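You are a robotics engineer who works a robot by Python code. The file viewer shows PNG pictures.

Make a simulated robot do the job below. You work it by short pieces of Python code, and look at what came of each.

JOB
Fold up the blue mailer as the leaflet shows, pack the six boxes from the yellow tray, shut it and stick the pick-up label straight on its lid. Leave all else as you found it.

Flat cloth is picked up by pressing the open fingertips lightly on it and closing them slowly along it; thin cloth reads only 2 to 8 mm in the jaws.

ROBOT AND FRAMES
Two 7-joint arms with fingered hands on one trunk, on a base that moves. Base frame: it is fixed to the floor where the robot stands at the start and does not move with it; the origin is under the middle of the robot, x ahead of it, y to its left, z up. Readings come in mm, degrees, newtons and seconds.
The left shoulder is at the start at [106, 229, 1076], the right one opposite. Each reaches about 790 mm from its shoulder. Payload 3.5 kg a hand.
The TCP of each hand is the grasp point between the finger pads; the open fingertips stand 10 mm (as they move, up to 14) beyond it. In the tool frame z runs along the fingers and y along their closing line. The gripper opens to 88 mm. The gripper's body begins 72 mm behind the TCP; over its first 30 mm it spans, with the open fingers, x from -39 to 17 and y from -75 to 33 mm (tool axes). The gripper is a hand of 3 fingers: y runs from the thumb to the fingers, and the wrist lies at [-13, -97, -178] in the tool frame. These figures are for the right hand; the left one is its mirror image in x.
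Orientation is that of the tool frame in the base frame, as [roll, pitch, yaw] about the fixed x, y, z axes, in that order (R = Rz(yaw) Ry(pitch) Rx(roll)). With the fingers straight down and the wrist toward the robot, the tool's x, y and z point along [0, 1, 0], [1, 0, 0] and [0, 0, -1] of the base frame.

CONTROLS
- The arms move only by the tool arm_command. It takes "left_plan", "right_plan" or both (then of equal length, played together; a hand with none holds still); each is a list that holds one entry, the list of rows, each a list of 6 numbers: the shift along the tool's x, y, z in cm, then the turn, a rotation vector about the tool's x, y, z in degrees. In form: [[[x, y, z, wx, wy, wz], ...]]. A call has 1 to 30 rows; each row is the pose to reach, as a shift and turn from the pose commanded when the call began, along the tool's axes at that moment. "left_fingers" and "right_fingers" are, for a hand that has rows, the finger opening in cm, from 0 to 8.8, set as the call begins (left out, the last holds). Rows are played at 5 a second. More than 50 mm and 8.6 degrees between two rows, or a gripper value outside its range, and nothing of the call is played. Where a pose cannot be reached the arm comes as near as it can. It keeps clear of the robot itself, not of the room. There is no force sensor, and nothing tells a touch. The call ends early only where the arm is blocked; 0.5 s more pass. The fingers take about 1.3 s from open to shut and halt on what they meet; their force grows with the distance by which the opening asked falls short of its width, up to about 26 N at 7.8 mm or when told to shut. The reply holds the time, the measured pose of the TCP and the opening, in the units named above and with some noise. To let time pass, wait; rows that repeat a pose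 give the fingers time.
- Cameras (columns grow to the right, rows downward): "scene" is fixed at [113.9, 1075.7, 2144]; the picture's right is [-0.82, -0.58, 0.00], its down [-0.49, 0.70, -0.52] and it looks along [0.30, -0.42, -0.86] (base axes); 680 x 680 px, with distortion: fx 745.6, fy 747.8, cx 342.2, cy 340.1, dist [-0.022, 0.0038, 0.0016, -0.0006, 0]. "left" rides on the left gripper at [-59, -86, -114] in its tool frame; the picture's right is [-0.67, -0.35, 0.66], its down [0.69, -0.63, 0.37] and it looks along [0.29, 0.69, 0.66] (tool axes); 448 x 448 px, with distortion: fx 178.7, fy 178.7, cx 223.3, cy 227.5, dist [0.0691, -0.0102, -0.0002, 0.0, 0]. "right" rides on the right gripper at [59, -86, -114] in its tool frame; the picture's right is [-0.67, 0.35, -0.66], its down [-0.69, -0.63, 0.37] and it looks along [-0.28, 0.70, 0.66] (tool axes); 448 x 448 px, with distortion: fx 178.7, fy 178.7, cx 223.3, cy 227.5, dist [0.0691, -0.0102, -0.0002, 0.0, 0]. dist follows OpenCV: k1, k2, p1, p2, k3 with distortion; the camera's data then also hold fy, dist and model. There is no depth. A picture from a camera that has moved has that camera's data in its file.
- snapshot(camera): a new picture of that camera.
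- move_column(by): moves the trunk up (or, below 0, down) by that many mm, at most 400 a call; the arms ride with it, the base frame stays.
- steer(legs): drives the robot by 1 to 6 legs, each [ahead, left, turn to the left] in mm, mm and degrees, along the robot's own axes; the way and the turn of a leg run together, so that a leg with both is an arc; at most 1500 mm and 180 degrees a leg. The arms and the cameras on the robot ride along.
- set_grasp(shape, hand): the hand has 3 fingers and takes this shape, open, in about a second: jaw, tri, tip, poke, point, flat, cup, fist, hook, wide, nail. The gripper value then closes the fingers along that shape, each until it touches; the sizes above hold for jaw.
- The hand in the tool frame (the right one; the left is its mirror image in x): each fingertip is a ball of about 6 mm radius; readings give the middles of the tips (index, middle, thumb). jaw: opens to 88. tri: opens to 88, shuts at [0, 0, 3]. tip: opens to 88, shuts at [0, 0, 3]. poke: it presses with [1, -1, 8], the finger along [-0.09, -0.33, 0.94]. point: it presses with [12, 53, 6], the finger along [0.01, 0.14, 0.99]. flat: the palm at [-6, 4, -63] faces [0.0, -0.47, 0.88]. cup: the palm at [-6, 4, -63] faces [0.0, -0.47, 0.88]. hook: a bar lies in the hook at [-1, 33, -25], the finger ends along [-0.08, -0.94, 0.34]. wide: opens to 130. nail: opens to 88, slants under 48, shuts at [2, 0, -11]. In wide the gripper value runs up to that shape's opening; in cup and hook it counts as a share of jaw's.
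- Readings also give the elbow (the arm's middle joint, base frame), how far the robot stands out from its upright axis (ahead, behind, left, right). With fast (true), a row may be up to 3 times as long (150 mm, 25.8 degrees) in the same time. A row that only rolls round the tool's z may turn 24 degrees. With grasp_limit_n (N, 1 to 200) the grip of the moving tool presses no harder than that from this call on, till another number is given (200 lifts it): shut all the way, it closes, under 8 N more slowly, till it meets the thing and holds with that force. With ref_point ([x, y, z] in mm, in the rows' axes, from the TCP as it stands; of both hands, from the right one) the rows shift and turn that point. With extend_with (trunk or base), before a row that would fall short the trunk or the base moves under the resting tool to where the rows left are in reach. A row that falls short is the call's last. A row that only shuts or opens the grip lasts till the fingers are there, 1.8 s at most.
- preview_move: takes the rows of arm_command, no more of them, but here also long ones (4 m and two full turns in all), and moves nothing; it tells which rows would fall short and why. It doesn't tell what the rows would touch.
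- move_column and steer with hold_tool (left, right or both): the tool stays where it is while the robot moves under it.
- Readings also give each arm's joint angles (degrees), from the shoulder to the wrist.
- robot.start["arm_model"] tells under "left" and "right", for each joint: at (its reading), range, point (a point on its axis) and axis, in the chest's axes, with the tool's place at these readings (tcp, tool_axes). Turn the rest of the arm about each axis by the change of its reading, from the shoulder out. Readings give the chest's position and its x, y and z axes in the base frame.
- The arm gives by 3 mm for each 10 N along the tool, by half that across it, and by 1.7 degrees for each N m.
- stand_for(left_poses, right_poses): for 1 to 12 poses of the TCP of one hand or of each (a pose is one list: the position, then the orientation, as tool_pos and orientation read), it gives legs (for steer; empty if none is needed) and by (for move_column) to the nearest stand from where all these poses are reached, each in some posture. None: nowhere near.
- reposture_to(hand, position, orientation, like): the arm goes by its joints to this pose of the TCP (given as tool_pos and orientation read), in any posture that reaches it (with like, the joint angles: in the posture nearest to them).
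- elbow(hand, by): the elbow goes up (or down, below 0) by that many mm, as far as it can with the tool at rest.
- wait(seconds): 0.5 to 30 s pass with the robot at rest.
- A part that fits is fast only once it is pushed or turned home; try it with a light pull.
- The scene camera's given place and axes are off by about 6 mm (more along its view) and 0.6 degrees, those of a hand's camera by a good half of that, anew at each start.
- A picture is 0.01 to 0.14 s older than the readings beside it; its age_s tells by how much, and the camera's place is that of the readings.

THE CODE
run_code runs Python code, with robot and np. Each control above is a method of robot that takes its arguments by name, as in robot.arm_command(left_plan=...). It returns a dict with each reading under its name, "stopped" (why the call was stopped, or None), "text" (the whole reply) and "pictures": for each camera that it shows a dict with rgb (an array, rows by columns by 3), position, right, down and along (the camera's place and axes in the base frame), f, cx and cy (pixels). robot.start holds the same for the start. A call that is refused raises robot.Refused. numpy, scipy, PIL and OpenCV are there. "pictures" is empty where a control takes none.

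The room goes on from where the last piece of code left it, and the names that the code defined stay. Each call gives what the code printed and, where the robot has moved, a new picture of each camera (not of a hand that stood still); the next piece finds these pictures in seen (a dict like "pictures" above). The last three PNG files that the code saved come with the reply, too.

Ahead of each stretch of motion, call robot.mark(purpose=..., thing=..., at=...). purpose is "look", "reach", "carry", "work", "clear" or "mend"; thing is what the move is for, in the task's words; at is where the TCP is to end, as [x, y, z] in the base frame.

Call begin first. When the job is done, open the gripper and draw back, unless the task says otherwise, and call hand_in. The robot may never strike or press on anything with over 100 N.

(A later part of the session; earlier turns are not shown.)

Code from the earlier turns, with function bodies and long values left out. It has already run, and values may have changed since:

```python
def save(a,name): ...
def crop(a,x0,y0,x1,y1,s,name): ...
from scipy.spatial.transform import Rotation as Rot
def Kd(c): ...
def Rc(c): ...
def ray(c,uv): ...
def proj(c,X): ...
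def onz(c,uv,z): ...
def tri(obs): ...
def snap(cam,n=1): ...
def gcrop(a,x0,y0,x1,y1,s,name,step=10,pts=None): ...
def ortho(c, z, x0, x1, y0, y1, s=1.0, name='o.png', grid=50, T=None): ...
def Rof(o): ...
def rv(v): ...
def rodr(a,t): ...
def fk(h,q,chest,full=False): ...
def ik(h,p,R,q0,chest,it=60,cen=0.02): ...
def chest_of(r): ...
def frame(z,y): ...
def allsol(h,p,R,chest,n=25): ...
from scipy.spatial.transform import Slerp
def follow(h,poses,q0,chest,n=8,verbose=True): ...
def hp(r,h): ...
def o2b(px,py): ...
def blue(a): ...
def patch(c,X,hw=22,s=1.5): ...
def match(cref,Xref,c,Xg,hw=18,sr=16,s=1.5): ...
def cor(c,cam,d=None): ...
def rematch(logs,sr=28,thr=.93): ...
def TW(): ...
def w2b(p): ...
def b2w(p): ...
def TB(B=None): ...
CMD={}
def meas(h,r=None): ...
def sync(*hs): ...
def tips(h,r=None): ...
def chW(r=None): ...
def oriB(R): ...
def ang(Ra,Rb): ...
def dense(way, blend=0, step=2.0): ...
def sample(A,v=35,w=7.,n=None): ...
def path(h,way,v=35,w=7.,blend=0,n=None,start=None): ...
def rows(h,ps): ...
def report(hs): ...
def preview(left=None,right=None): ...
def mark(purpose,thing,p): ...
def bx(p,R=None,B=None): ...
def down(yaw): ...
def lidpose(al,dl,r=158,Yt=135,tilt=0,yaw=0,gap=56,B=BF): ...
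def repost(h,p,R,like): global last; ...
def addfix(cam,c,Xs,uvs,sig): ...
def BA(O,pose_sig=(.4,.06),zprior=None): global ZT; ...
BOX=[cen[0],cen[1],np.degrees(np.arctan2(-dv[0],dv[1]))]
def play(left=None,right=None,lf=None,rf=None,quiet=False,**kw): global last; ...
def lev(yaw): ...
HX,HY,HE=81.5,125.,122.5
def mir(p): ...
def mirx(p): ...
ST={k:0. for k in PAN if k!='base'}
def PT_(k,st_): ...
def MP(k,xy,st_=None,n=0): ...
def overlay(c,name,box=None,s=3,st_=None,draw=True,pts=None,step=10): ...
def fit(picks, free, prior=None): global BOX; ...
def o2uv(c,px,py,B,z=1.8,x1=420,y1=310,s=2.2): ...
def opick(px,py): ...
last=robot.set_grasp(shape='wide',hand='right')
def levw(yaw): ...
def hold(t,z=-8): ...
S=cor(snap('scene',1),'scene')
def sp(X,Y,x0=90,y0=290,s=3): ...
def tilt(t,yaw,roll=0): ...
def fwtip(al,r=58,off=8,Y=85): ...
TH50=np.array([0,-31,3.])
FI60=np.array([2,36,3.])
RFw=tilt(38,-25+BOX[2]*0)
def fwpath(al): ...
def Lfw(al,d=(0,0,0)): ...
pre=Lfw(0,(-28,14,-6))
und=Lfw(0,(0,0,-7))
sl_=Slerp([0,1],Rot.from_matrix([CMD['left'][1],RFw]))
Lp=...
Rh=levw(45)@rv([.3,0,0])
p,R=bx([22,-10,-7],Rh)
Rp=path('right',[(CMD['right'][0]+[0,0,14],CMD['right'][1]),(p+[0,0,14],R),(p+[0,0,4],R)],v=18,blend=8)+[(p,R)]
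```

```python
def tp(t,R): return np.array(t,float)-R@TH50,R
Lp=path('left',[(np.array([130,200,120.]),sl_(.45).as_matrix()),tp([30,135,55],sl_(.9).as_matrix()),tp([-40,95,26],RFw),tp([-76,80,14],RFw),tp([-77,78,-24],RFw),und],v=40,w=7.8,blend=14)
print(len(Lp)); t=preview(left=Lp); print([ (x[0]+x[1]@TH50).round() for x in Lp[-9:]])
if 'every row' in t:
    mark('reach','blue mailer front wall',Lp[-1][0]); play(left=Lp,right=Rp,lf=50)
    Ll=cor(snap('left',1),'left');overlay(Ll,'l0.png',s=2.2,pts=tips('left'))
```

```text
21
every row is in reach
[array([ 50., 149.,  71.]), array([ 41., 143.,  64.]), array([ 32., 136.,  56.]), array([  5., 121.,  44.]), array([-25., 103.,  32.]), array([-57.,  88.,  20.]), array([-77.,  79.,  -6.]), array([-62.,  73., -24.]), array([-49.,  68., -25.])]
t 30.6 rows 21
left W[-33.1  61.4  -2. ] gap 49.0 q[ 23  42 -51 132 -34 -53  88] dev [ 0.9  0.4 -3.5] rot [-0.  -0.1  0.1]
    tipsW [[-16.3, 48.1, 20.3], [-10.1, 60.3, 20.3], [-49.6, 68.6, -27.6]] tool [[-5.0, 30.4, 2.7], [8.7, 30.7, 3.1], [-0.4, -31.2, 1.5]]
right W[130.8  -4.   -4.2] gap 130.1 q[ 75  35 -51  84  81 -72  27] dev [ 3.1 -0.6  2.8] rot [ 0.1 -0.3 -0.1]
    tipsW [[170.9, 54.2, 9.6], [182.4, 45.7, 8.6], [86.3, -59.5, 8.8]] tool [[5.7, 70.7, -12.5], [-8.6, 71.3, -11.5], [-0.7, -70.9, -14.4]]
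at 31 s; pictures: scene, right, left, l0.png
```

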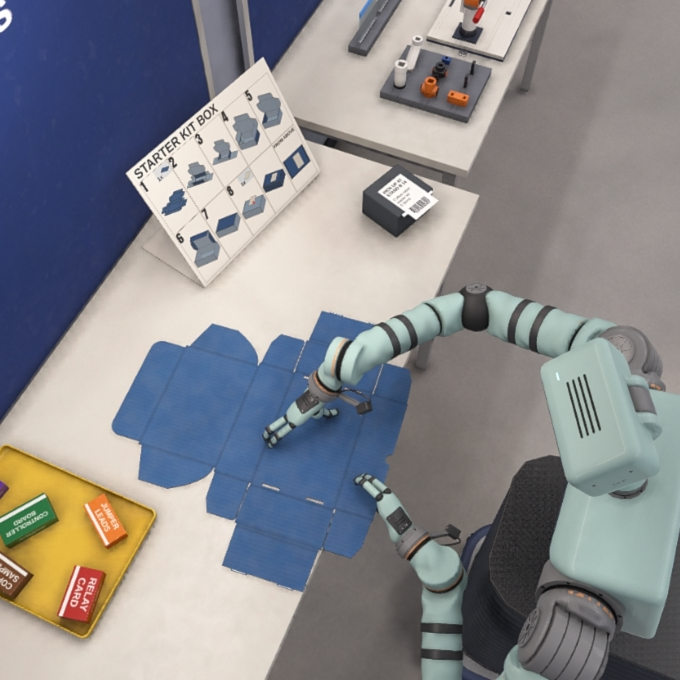

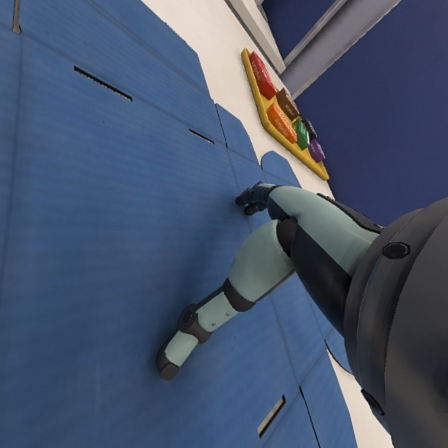

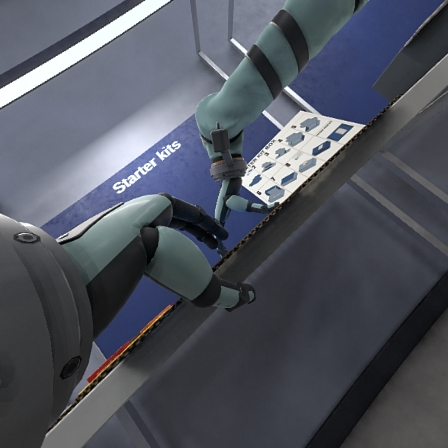

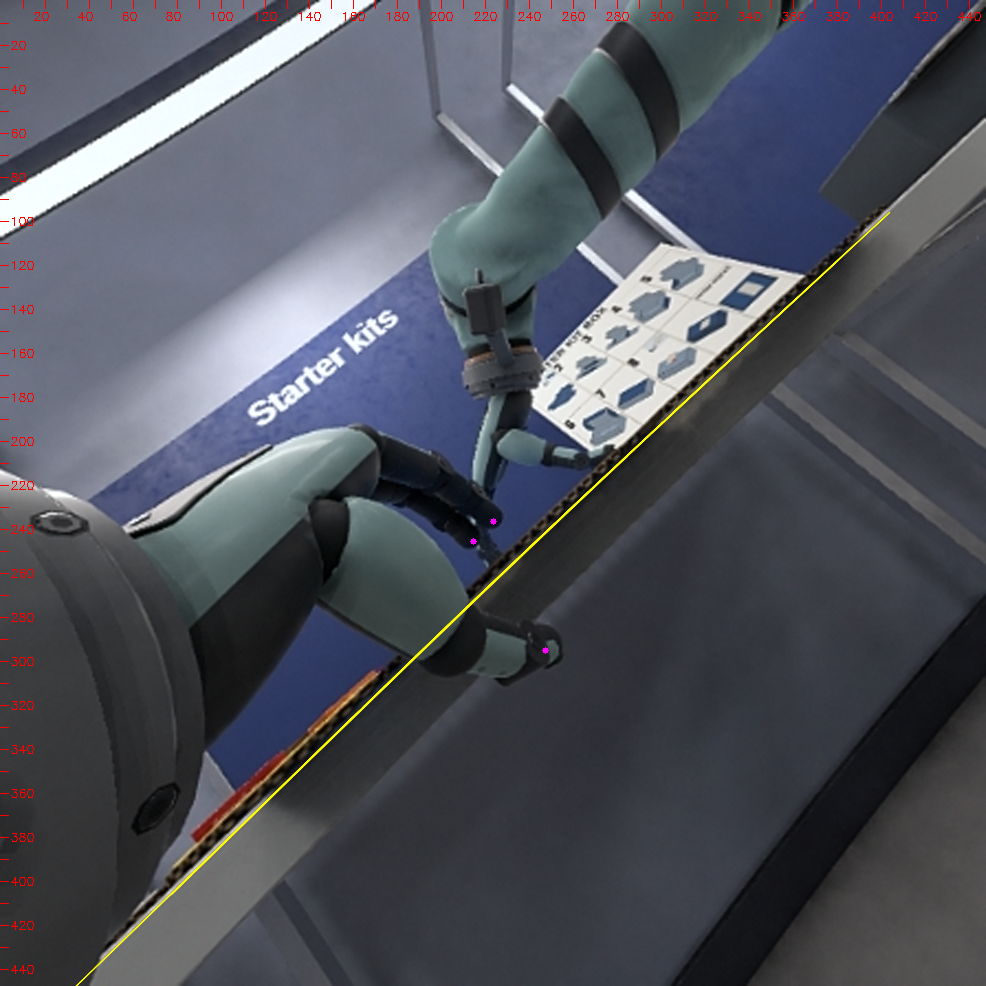

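```python
sync('left')
TH50=np.array([-.4,-31.2,1.5])
Lp=path('left',[Lfw(a) for a in range(0,123,2)],v=13)
mark('work','blue mailer front wall',Lp[-1][0]); t=preview(left=Lp)
play(left=Lp)
ST['front']=122
Ll=cor(snap('left',1),'left');overlay(Ll,'l0.png',s=2.2,pts=tips('left'))
S=cor(snap('scene',1),'scene');overlay(S,'s0.png',(200,290,480,610),3.5)
```

```text
every row is in reach
t 33.7 rows 13
left W[53.7 70.2 81. ] gap 46.9 q[ 41  45 -43 130  -5 -56  81] dev [-1.2  0.5  2.7] rot [ 0.   0.3 -0.1]
    tipsW [[70.6, 56.9, 103.1], [76.8, 69.1, 103.1], [40.3, 77.8, 59.4]] tool [[-5.0, 30.4, 2.7], [8.7, 30.7, 3.1], [1.2, -26.4, 1.3]]
at 34 s; pictures: scene, left, l0.png, s0.png
```

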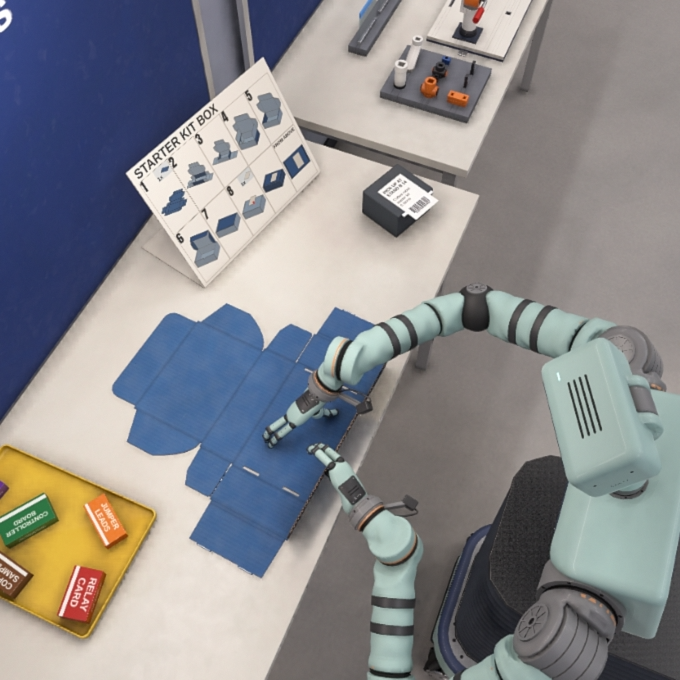

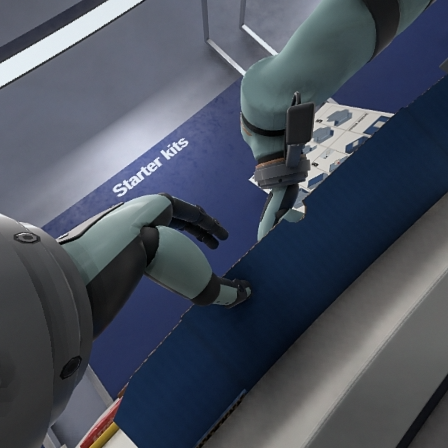

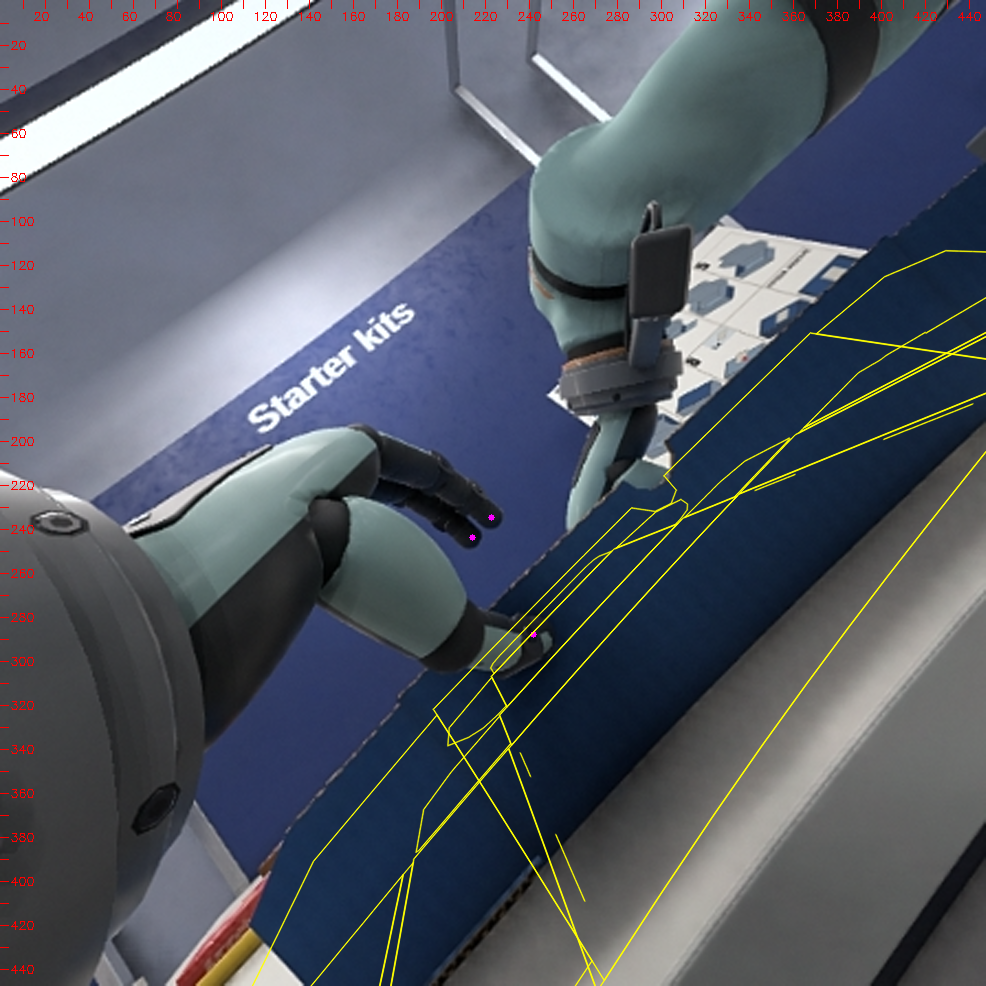

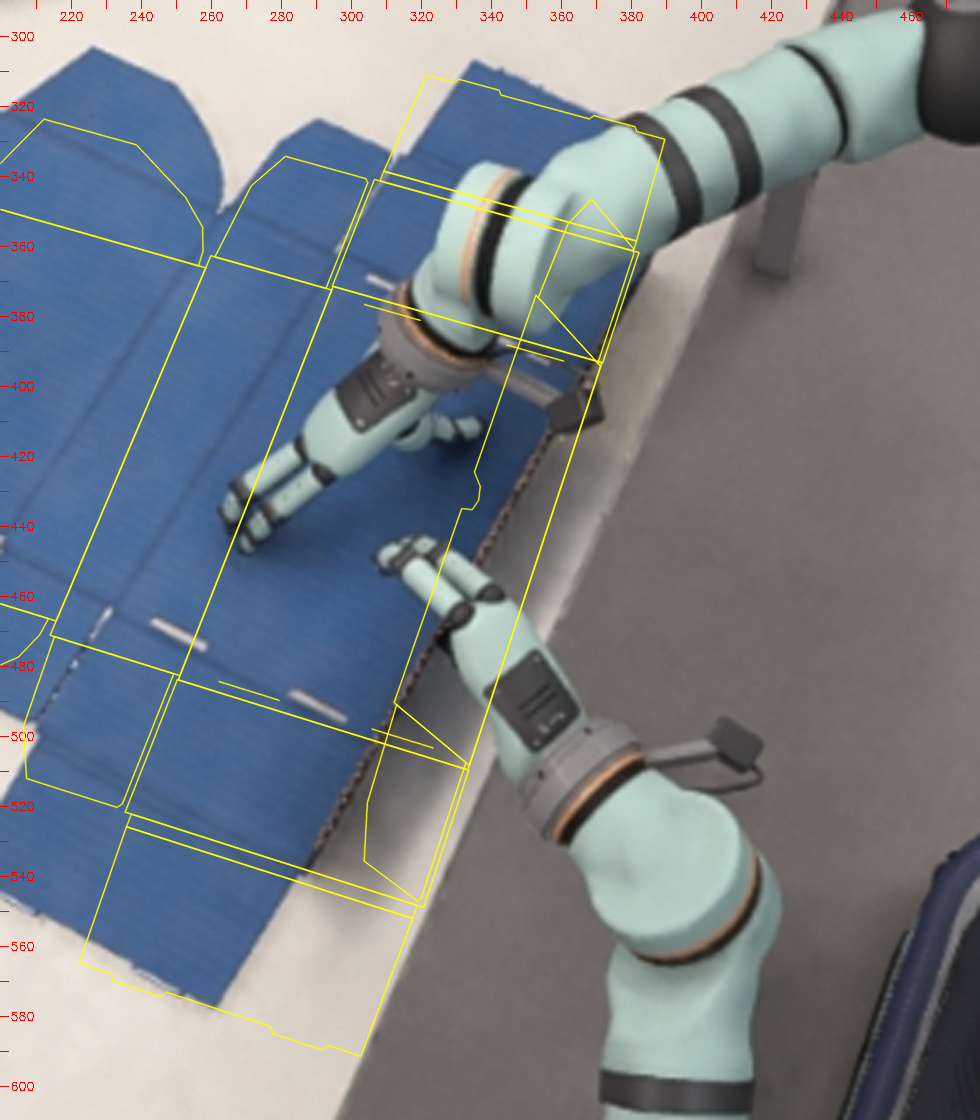

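```python
def s2(X,Y): return sp(X,Y,200,290,3.5)
def l2(X,Y,s=2.2): return sp(X,Y,0,0,s)
ST['front']=85;ST['th']=-4;ST['x']=120
fit([(S,'base',(43.2,119.3),s2(179,634)),(S,'base',(-43.2,119.3),s2(318,705)),(S,'dR',(286,-180),s2(93,46)),(S,'iR',(75.5,-280),s2(473,59)),(S,'iL',(-75.5,280),s2(218,1005)),(Ll,'front',(-156.5,11),l2(623,482)),(Ll,'front',(-156.5,-11),l2(666,443)),(Ll,'eFL',(-138,199.5),l2(250,929))],['x','y','th','front','eFL'])
overlay(Ll,'l0.png',s=2.2,pts=tips('left'));overlay(S,'s0.png',(100,280,480,610),3)
report(['left','right'])
```

```text
{'x': 131.6, 'y': -2.6, 'th': -4.2, 'front': 81.0, 'eFL': -2.5} res [[0.4, -0.3], [0.4, -0.2], [0.1, 0.4], [-0.1, 0.2], [-0.1, 0.5], [0.3, 0.5], [-0.2, 0.2], [1.4, 0.4]]
left W[53.7 70.2 81. ] gap 46.9 q[ 41  45 -43 130  -5 -56  81] dev [-1.2  0.5  2.7] rot [ 0.   0.3 -0.1]
    tipsW [[70.6, 56.9, 103.1], [76.8, 69.1, 103.1], [40.3, 77.8, 59.4]] tool [[-5.0, 30.4, 2.7], [8.7, 30.7, 3.1], [1.2, -26.4, 1.3]]
right W[130.6  -4.2  -3.8] gap 129.7 q[ 75  35 -51  84  81 -71  26] dev [ 2.9 -0.8  3.2] rot [ 0.  -0.4  0.1]
    tipsW [[170.5, 54.1, 10.0], [182.5, 45.1, 8.5], [84.2, -58.8, 8.1]] tool [[5.7, 70.7, -12.5], [-9.3, 71.2, -10.9], [1.6, -71.4, -13.3]]
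at 34 s; pictures: l0.png, s0.png
```

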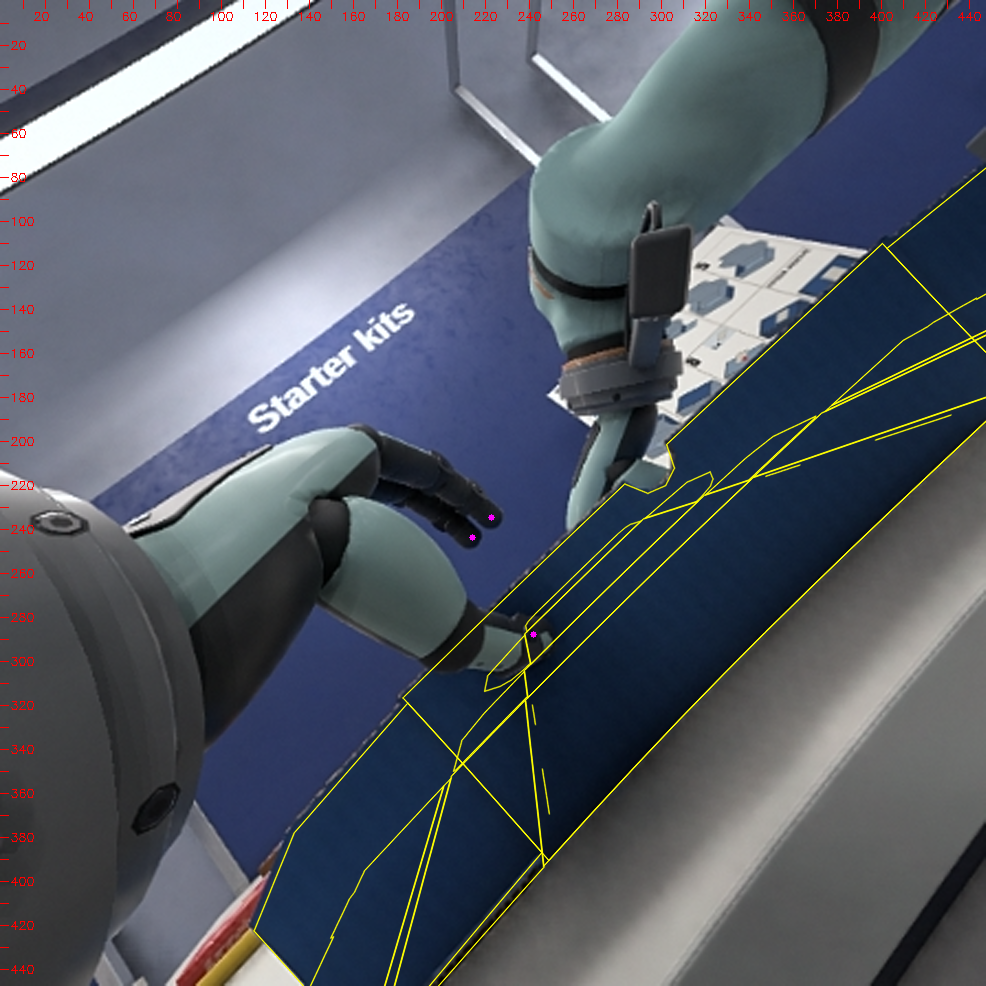

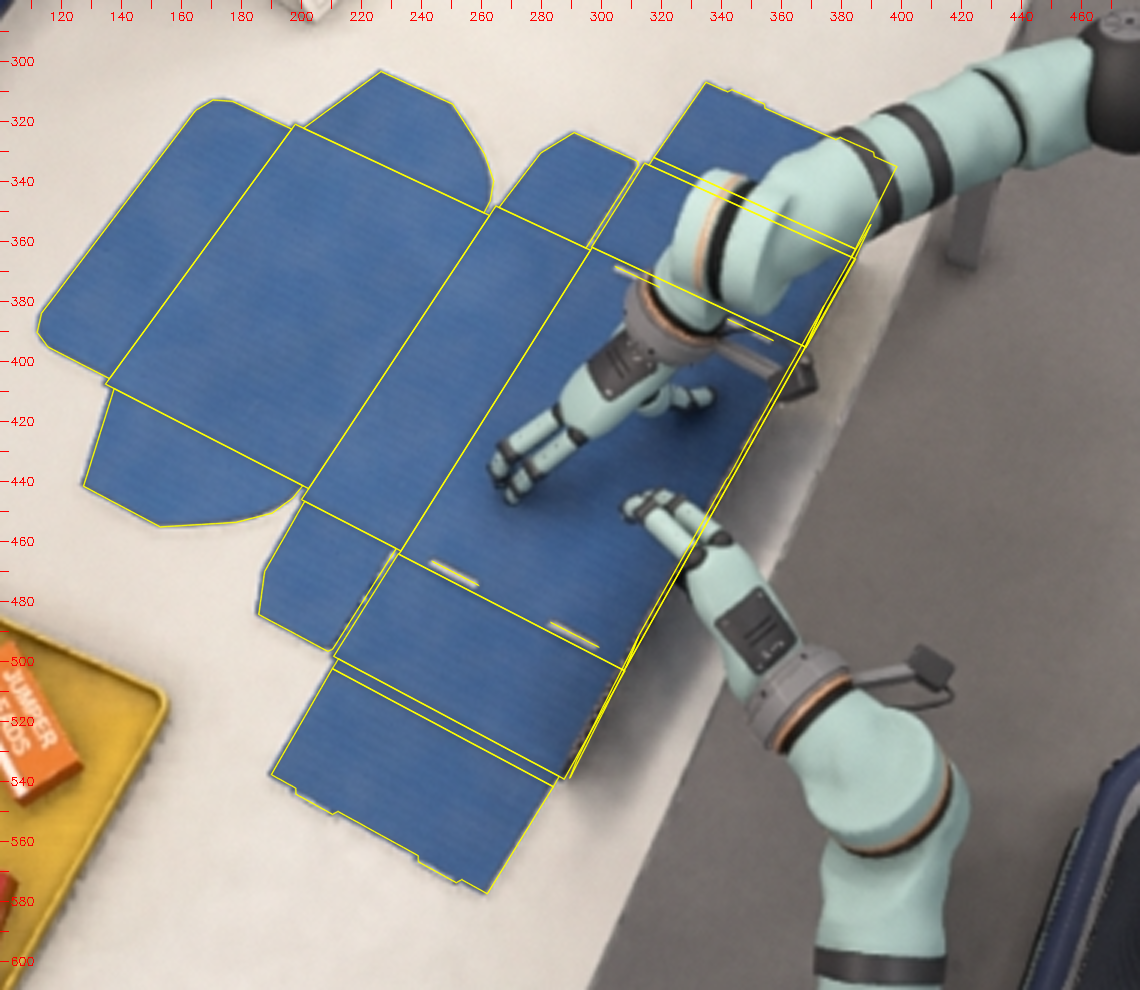

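```python
sync('left')
THd=np.array([.8,-27.5,1.3])
def Lfw2(al,Y=70,off=6.5): return bx(fwtip(al,60,off,Y))-RFw@THd,RFw
pr_=CMD['right']; Rp=[(pr_[0]+[0,0,-2.5],pr_[1]),(pr_[0]+[0,0,-4.5],pr_[1])]
Lp=[CMD['left']]*2+path('left',[Lfw2(a,73) for a in range(86,119,2)],v=8)
mark('work','blue mailer front wall',Lp[-1][0]); play(left=Lp,right=Rp)
ST['front']=118
Ll=cor(snap('left',1),'left');overlay(Ll,'l0.png',s=2.2,pts=tips('left'))
S=cor(snap('scene',1),'scene');overlay(S,'s0.png',(100,280,480,610),3)
```

```text
t 36.0 rows 9
left W[91.3 66.6 82.1] gap 49.0 q[ 46  44 -43 122  -5 -52  81] dev [-0.8 -0.5  2.6] rot [ 0.2  0.1 -0.2]
    tipsW [[108.1, 53.1, 104.3], [114.4, 65.3, 104.3], [75.2, 73.4, 56.1]] tool [[-5.0, 30.4, 2.7], [8.7, 30.7, 3.1], [-0.7, -31.2, 2.3]]
right W[130.3  -4.2  -4.2] gap 129.8 q[ 75  35 -51  83  81 -71  26] dev [ 2.6 -0.8  7.3] rot [ 0.1 -0.5  0.1]
    tipsW [[170.2, 54.2, 9.7], [181.9, 45.6, 8.6], [85.3, -60.0, 7.5]] tool [[5.7, 70.7, -12.5], [-8.7, 71.4, -11.3], [-0.3, -71.5, -13.2]]
at 36 s; pictures: scene, left, l0.png, s0.png
```

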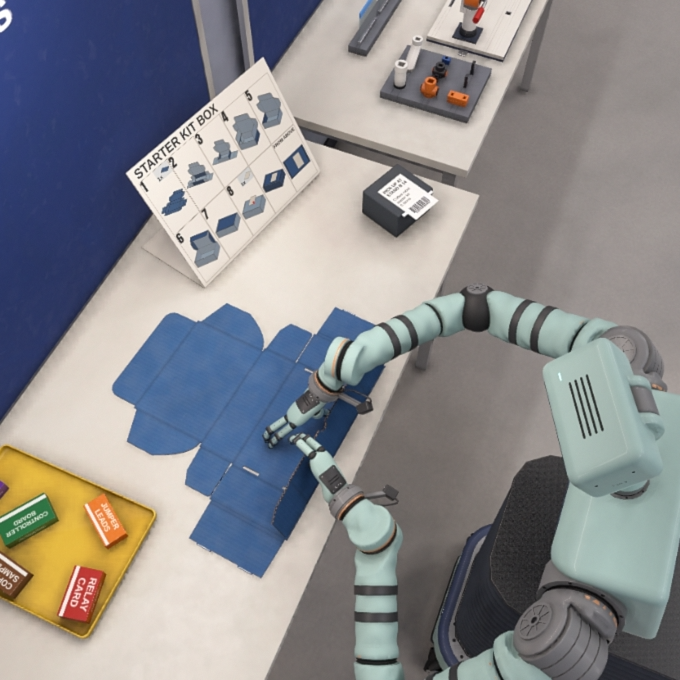

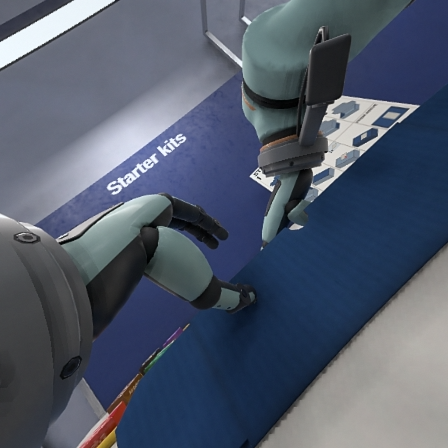

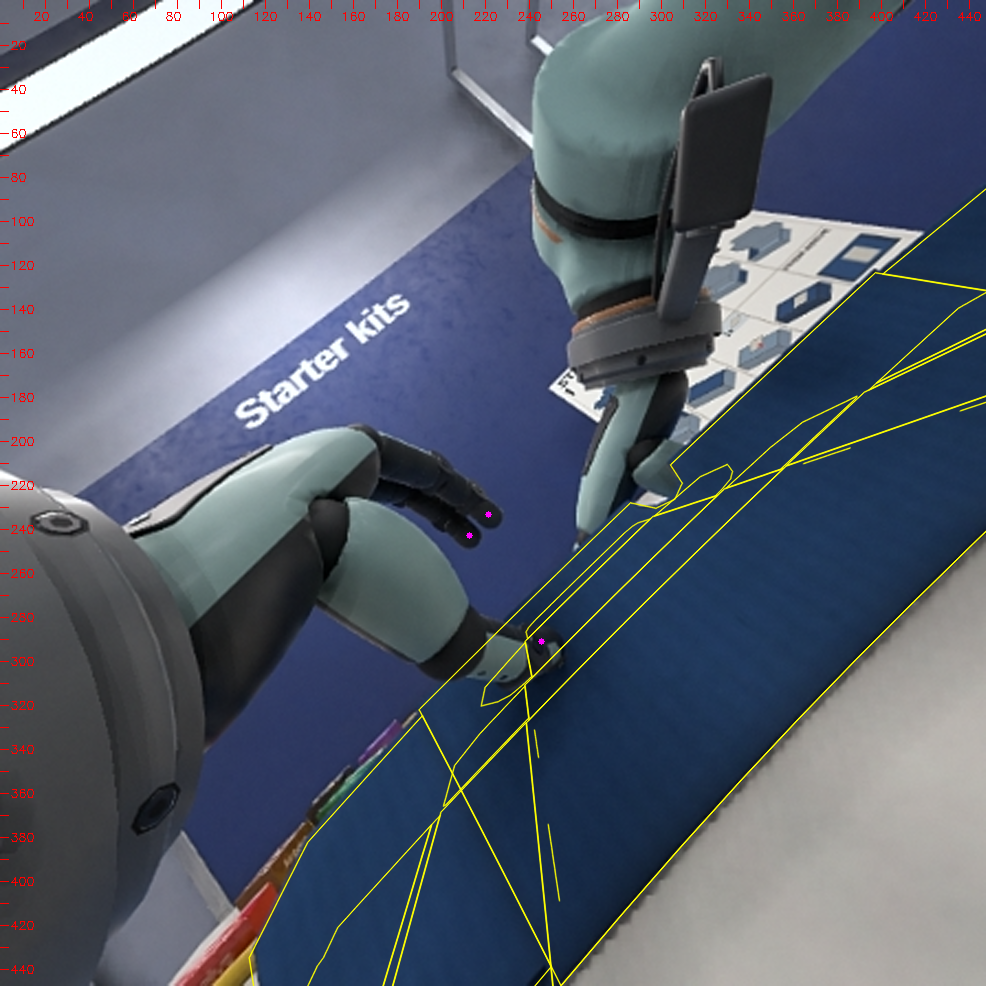

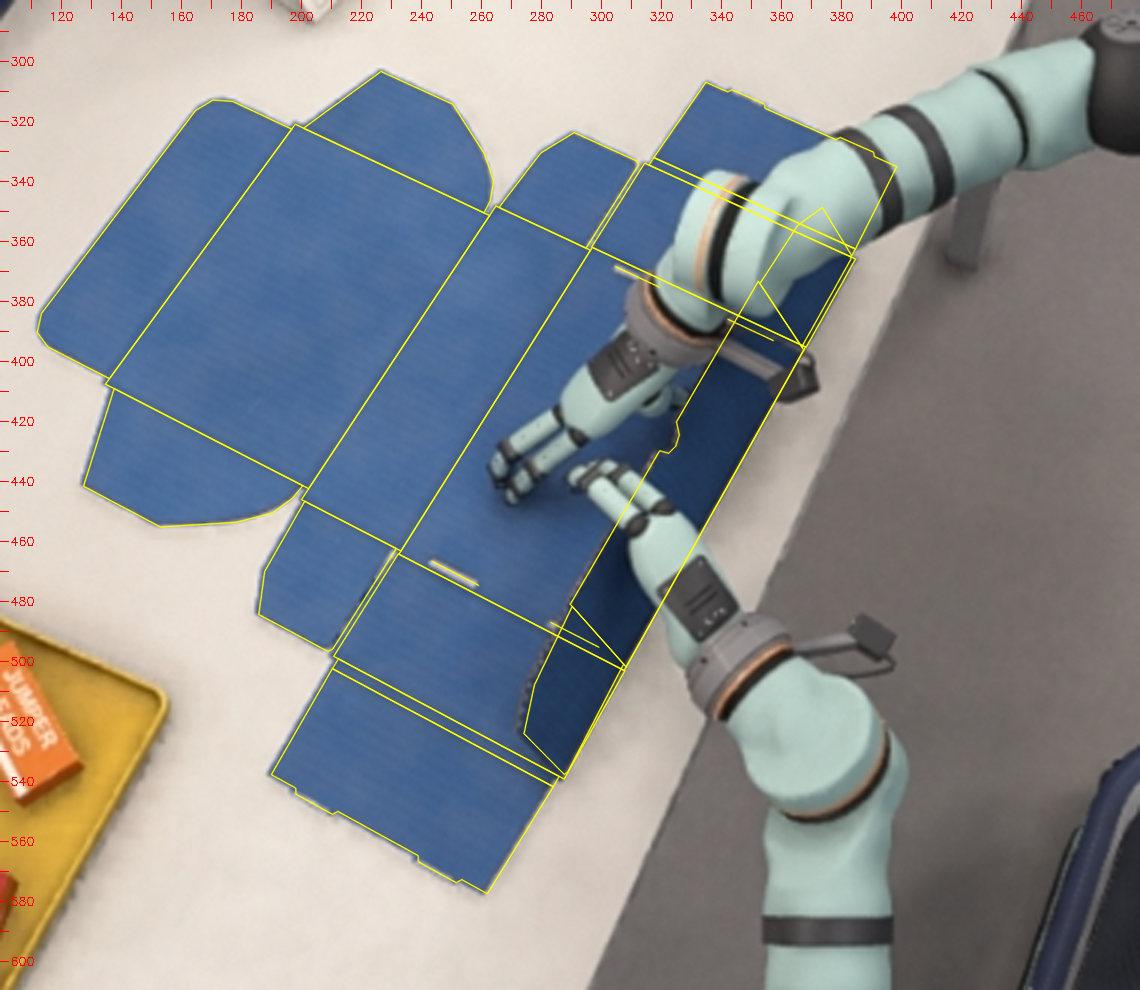

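```python
p0=CMD['left'][0]
Lp=path('left',[(p0+[-30,6,12],RFw),(p0+[-62,25,18],RFw)],v=22,blend=10)
mark('clear','blue mailer front wall',Lp[-1][0]); preview(left=Lp); play(left=Lp)
ST['front']=90
Ll=cor(snap('left',1),'left');overlay(Ll,'l0.png',s=2.2,pts=tips('left'))
S=cor(snap('scene',1),'scene');overlay(S,'s0.png',(220,330,420,580),4.5)
```

```text
every row is in reach
t 37.5 rows 5
left W[31.  91.6 97.2] gap 50.4 q[ 38  51 -40 136  -3 -58  82] dev [ 0.9 -0.5 -0.3] rot [ 0.2 -0.1 -0.1]
    tipsW [[47.8, 78.1, 119.4], [54.0, 90.3, 119.5], [16.0, 98.8, 70.2]] tool [[-5.0, 30.4, 2.7], [8.7, 30.7, 3.1], [0.1, -31.5, 3.4]]
at 38 s; pictures: scene, left, l0.png, s0.png
```

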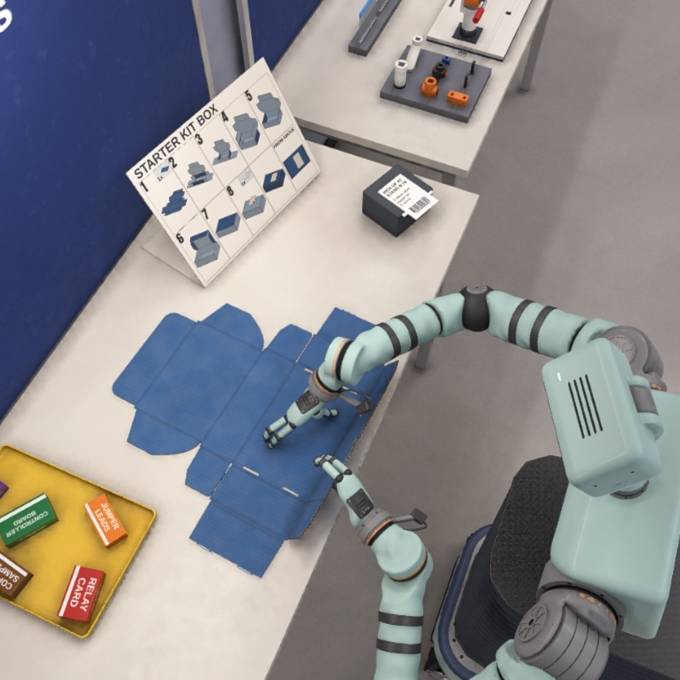

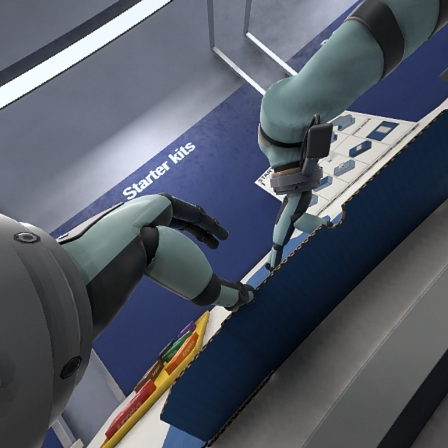

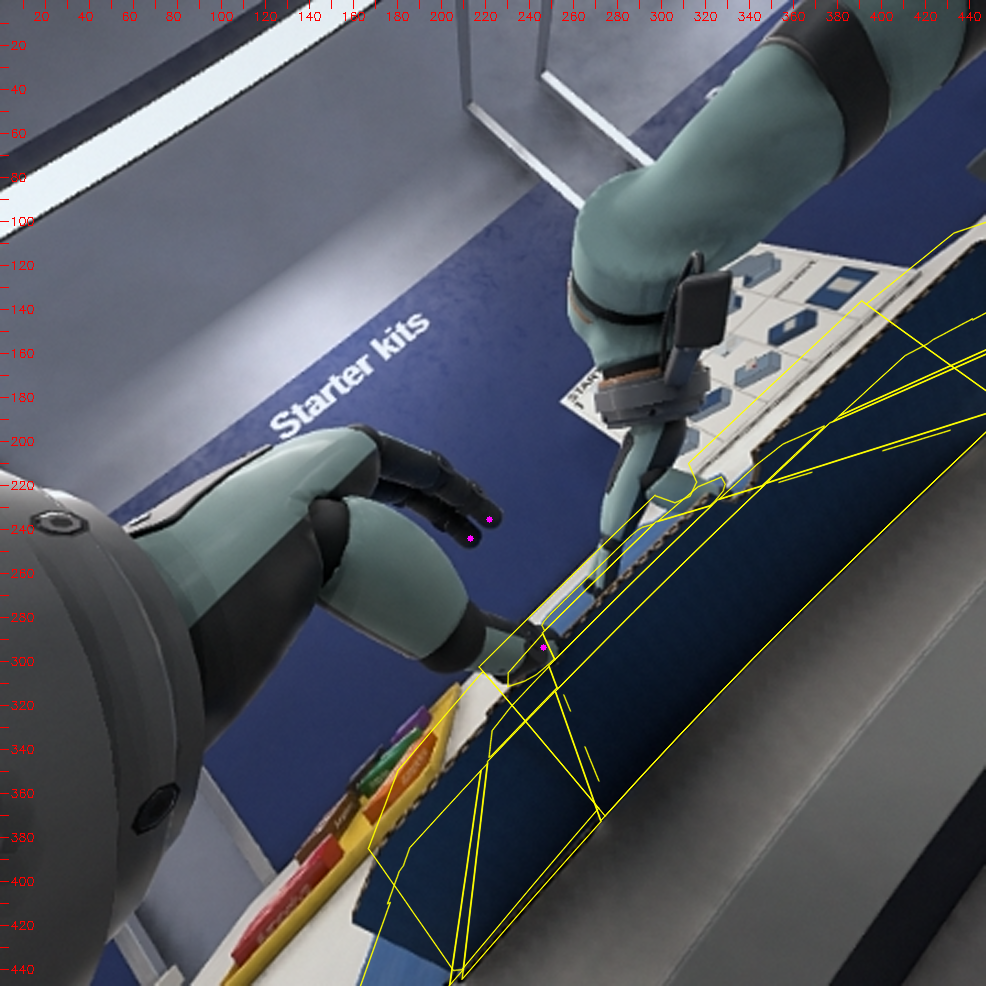

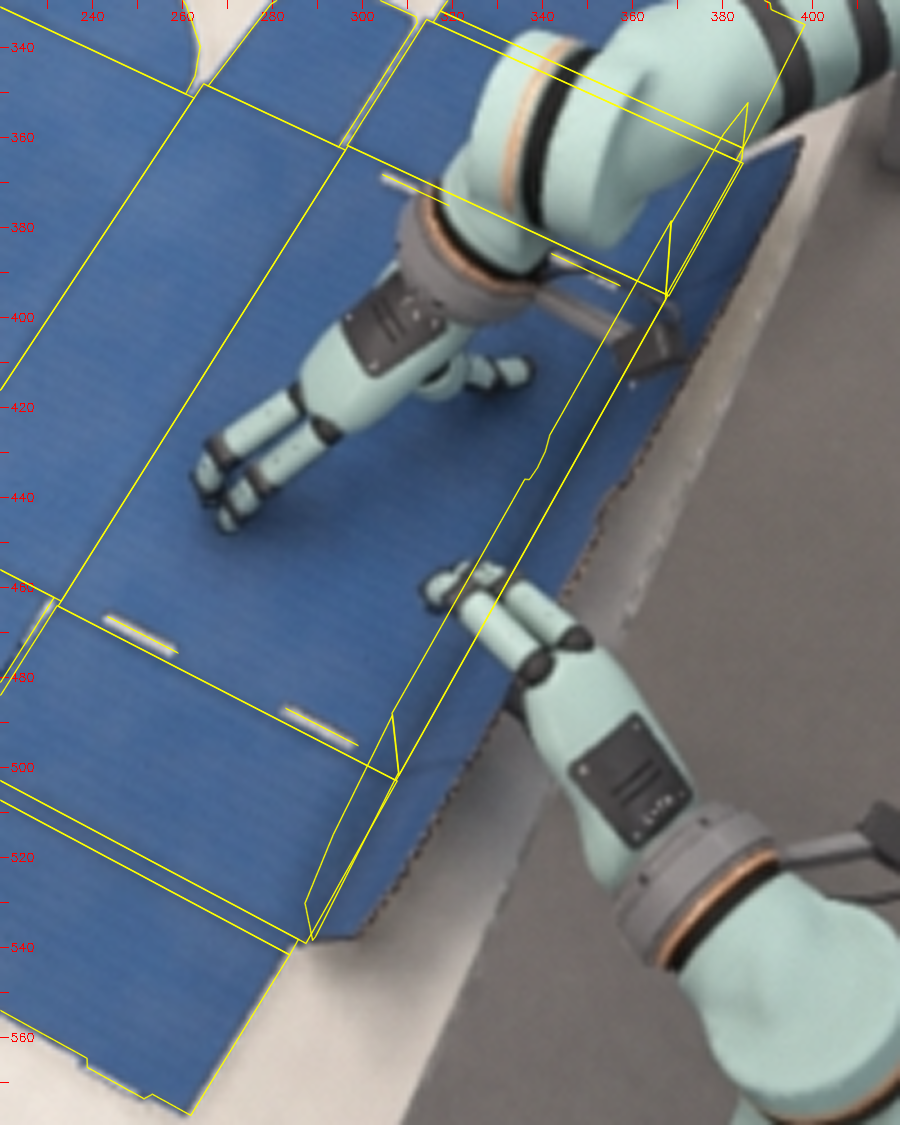

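```python
def s3(X,Y): return sp(X,Y,220,330,4.5)
ST['front']=62
fit([(S,'eFL',(-138,199.5),s3(355,938)),(S,'eFR',(-138,-199.5),s3(804,137)),(Ll,'eFL',(-138,199.5),l2(352,921)),(Ll,'front',(-156.5,-11),l2(753,450))],['front','eFL','eFR'])
overlay(Ll,'l0.png',(140,140,448,448),4,pts=tips('left'))
print(MP('front',[(-156.5,100)]),tips('left')[2])
```

```text
{'front': 60.8, 'eFL': -0.2, 'eFR': -0.8} res [[1.1, -0.2], [0.0, -0.1], [1.0, -0.1], [-0.1, 2.2]]
[ 21.08 105.71  66.45] [15.97 98.82 70.24]
at 38 s; pictures: l0.png
```

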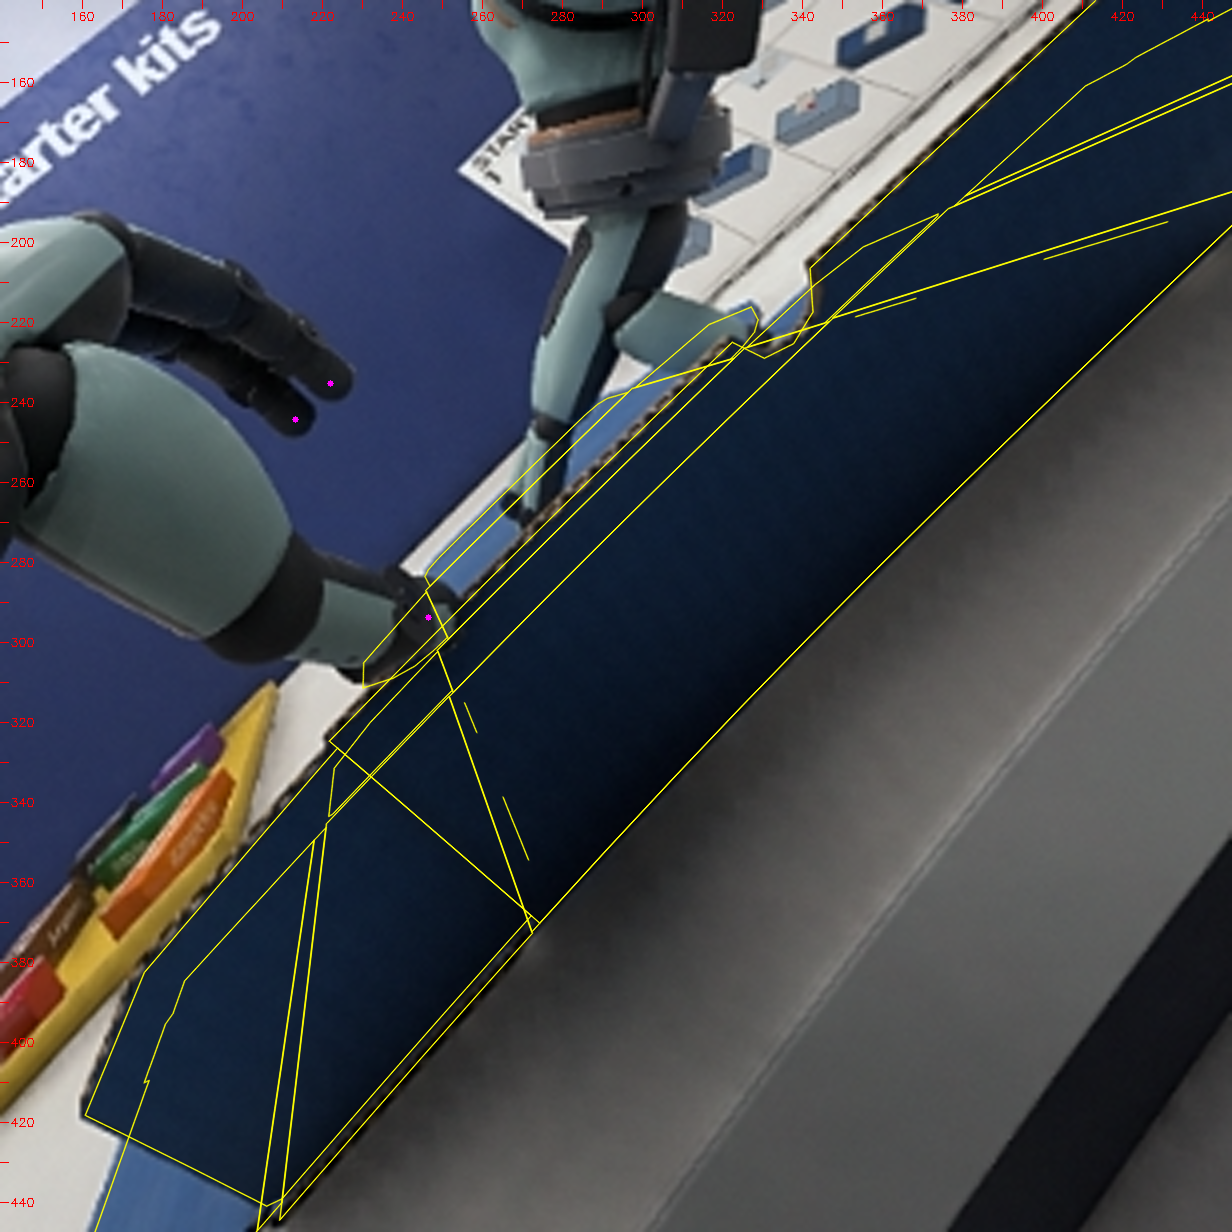

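```python
sync('left')
p,R=bx([58,-25,-10.5],levw(45)@rv([.3,0,0]))
Rp=path('right',[(CMD['right'][0]+[0,0,17],CMD['right'][1]),(p+[0,0,16],R),(p+[0,0,6],R)],v=22,blend=8)+[(p,R)]
TH50=np.array([0,-31.2,2.])
def Lfw3(al,r=60,Y=92,off=7.5): return bx(fwtip(al,r,off,Y))-RFw@TH50,RFw
Lp=[CMD['left']]*(len(Rp)-1)+path('left',[Lfw3(a,np.interp(a,[64,90],[72,62])) for a in range(64,162,2)],v=14)
mark('work','blue mailer front wall',Lp[-1][0]); preview(left=Lp); play(left=Lp,right=Rp)
ST['front']=160
Ll=cor(snap('left',1),'left');overlay(Ll,'l0.png',s=2.2,pts=tips('left'))
S=cor(snap('scene',1),'scene');overlay(S,'s0.png',(180,330,420,580),4)
```

```text
every row is in reach
t 41.2 rows 16
left W[125.5  85.1  61.6] gap 45.2 q[ 46  45 -42 113 -10 -42  83] dev [-3.1  1.5  6.5] rot [-0.1  0.  -0.1]
    tipsW [[142.2, 71.7, 83.9], [148.5, 83.9, 83.8], [114.6, 91.3, 42.4]] tool [[-5.0, 30.4, 2.7], [8.7, 30.7, 3.1], [1.1, -22.8, 2.0]]
right W[190.6 -31.8  -5.1] gap 129.6 q[ 78  32 -49  69  79 -69  25] dev [ 3.  -0.   5.4] rot [-0.1 -0.5 -0.1]
    tipsW [[240.4, 18.2, 8.1], [251.0, 7.4, 6.7], [138.4, -79.7, 6.5]] tool [[5.3, 70.6, -11.9], [-9.8, 71.6, -10.4], [-2.3, -70.5, -13.0]]
at 41 s; pictures: scene, right, left, l0.png, s0.png
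```

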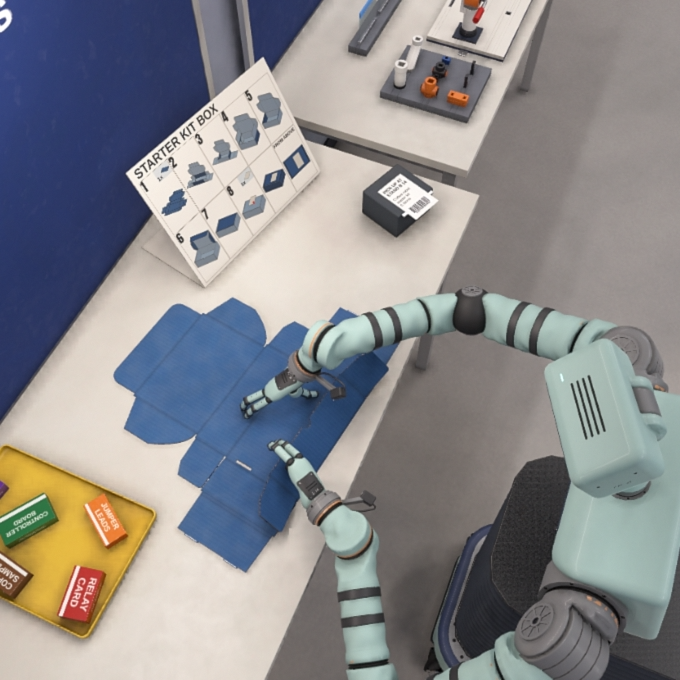

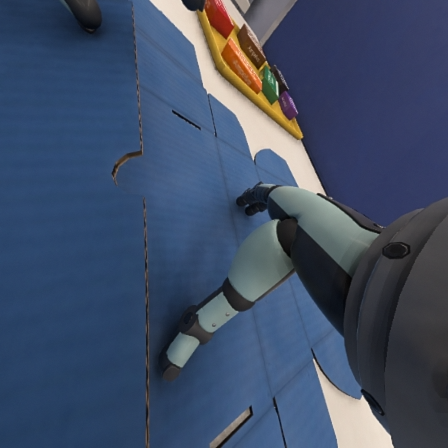

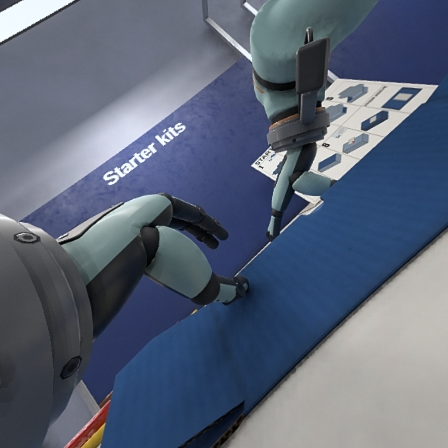

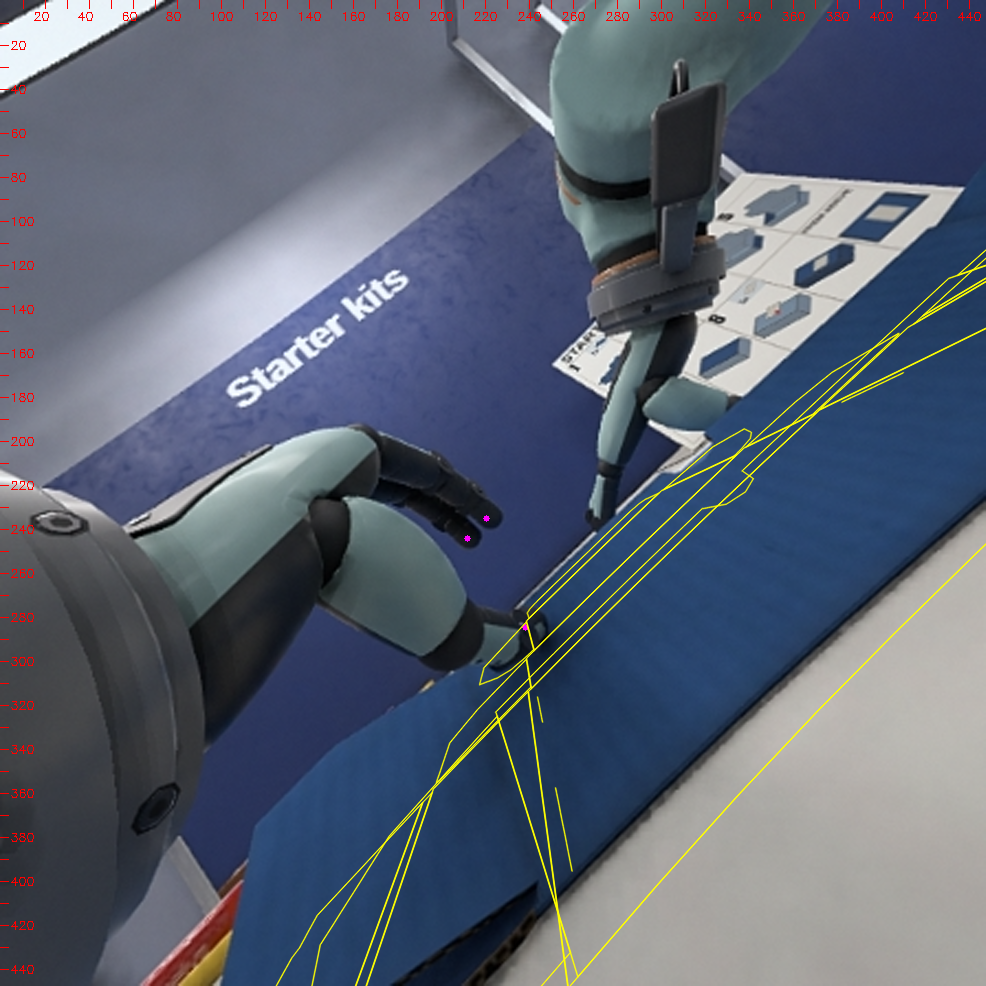

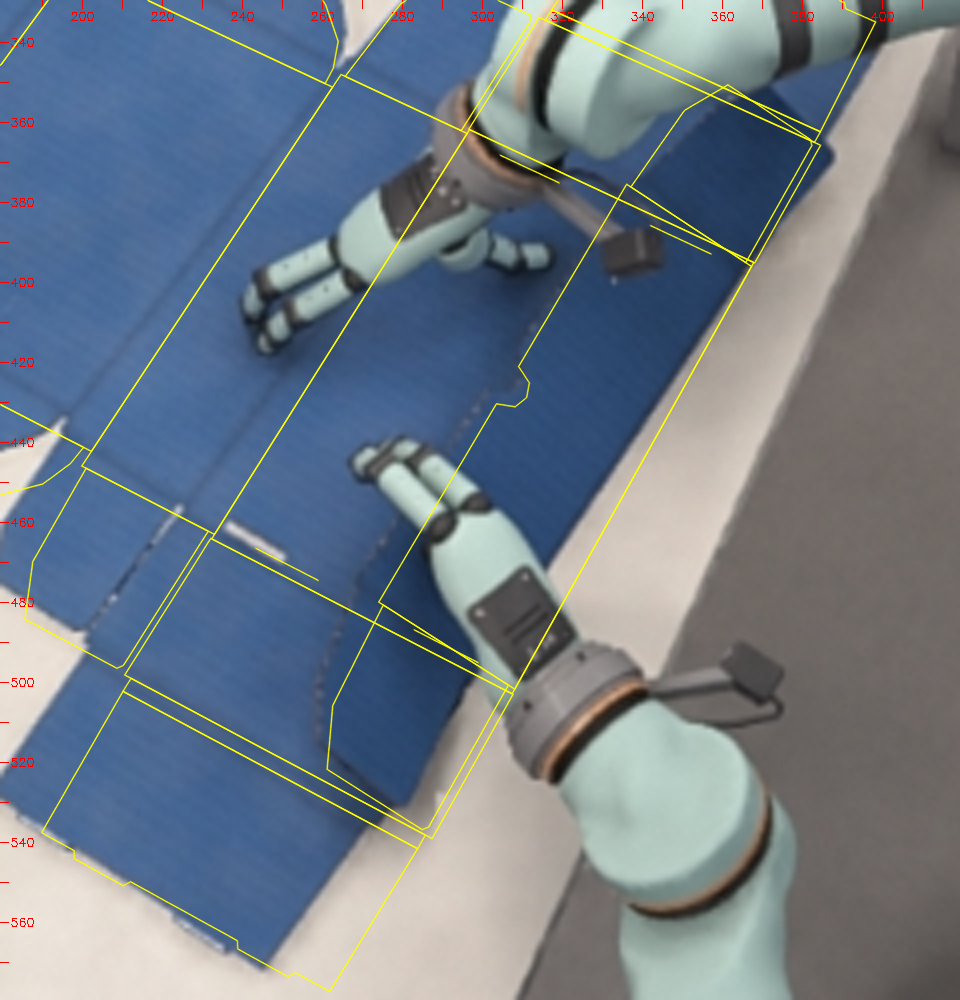

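```python
def s4(X,Y): return sp(X,Y,180,330,4)
Rr=cor(snap('right',1),'right')
ST['front']=142;ST['th']=-7;ST['x']=140
fit([(S,'base',(43.2,119.3),s4(256,542)),(S,'iL',(-75.5,280),s4(264,970)),(S,'dR',(286,-180),(233,297.6)),(S,'iR',(75.5,-280),(339.6,308)),(Rr,'front',(-156.5,11),(142,152)),(Rr,'front',(-156.5,-11),(144,198)),(Rr,'base',(43.2,119.3),(186.5,119.5))],['x','y','th','front'])
overlay(Rr,'r0.png',s=2.2,pts=np.r_[tips('left'),tips('right')]);overlay(S,'s0.png',(180,330,420,580),4);overlay(Ll,'l0.png',(100,150,400,448),3.5,pts=tips('left'))
T=PT_('front',ST); print((tips('left')[2]-T[:3,3])@T[:3,:3])
```

```text
{'x': 143.3, 'y': -1.5, 'th': -8.2, 'front': 144.7} res [[-1.1, 0.1], [-1.2, 0.0], [-1.5, -0.2], [-0.9, -0.7], [-0.5, 1.4], [-0.4, -0.8], [-0.1, 1.6]]
[-137.87   87.74  -10.75]
at 41 s; pictures: r0.png, s0.png, l0.png
```

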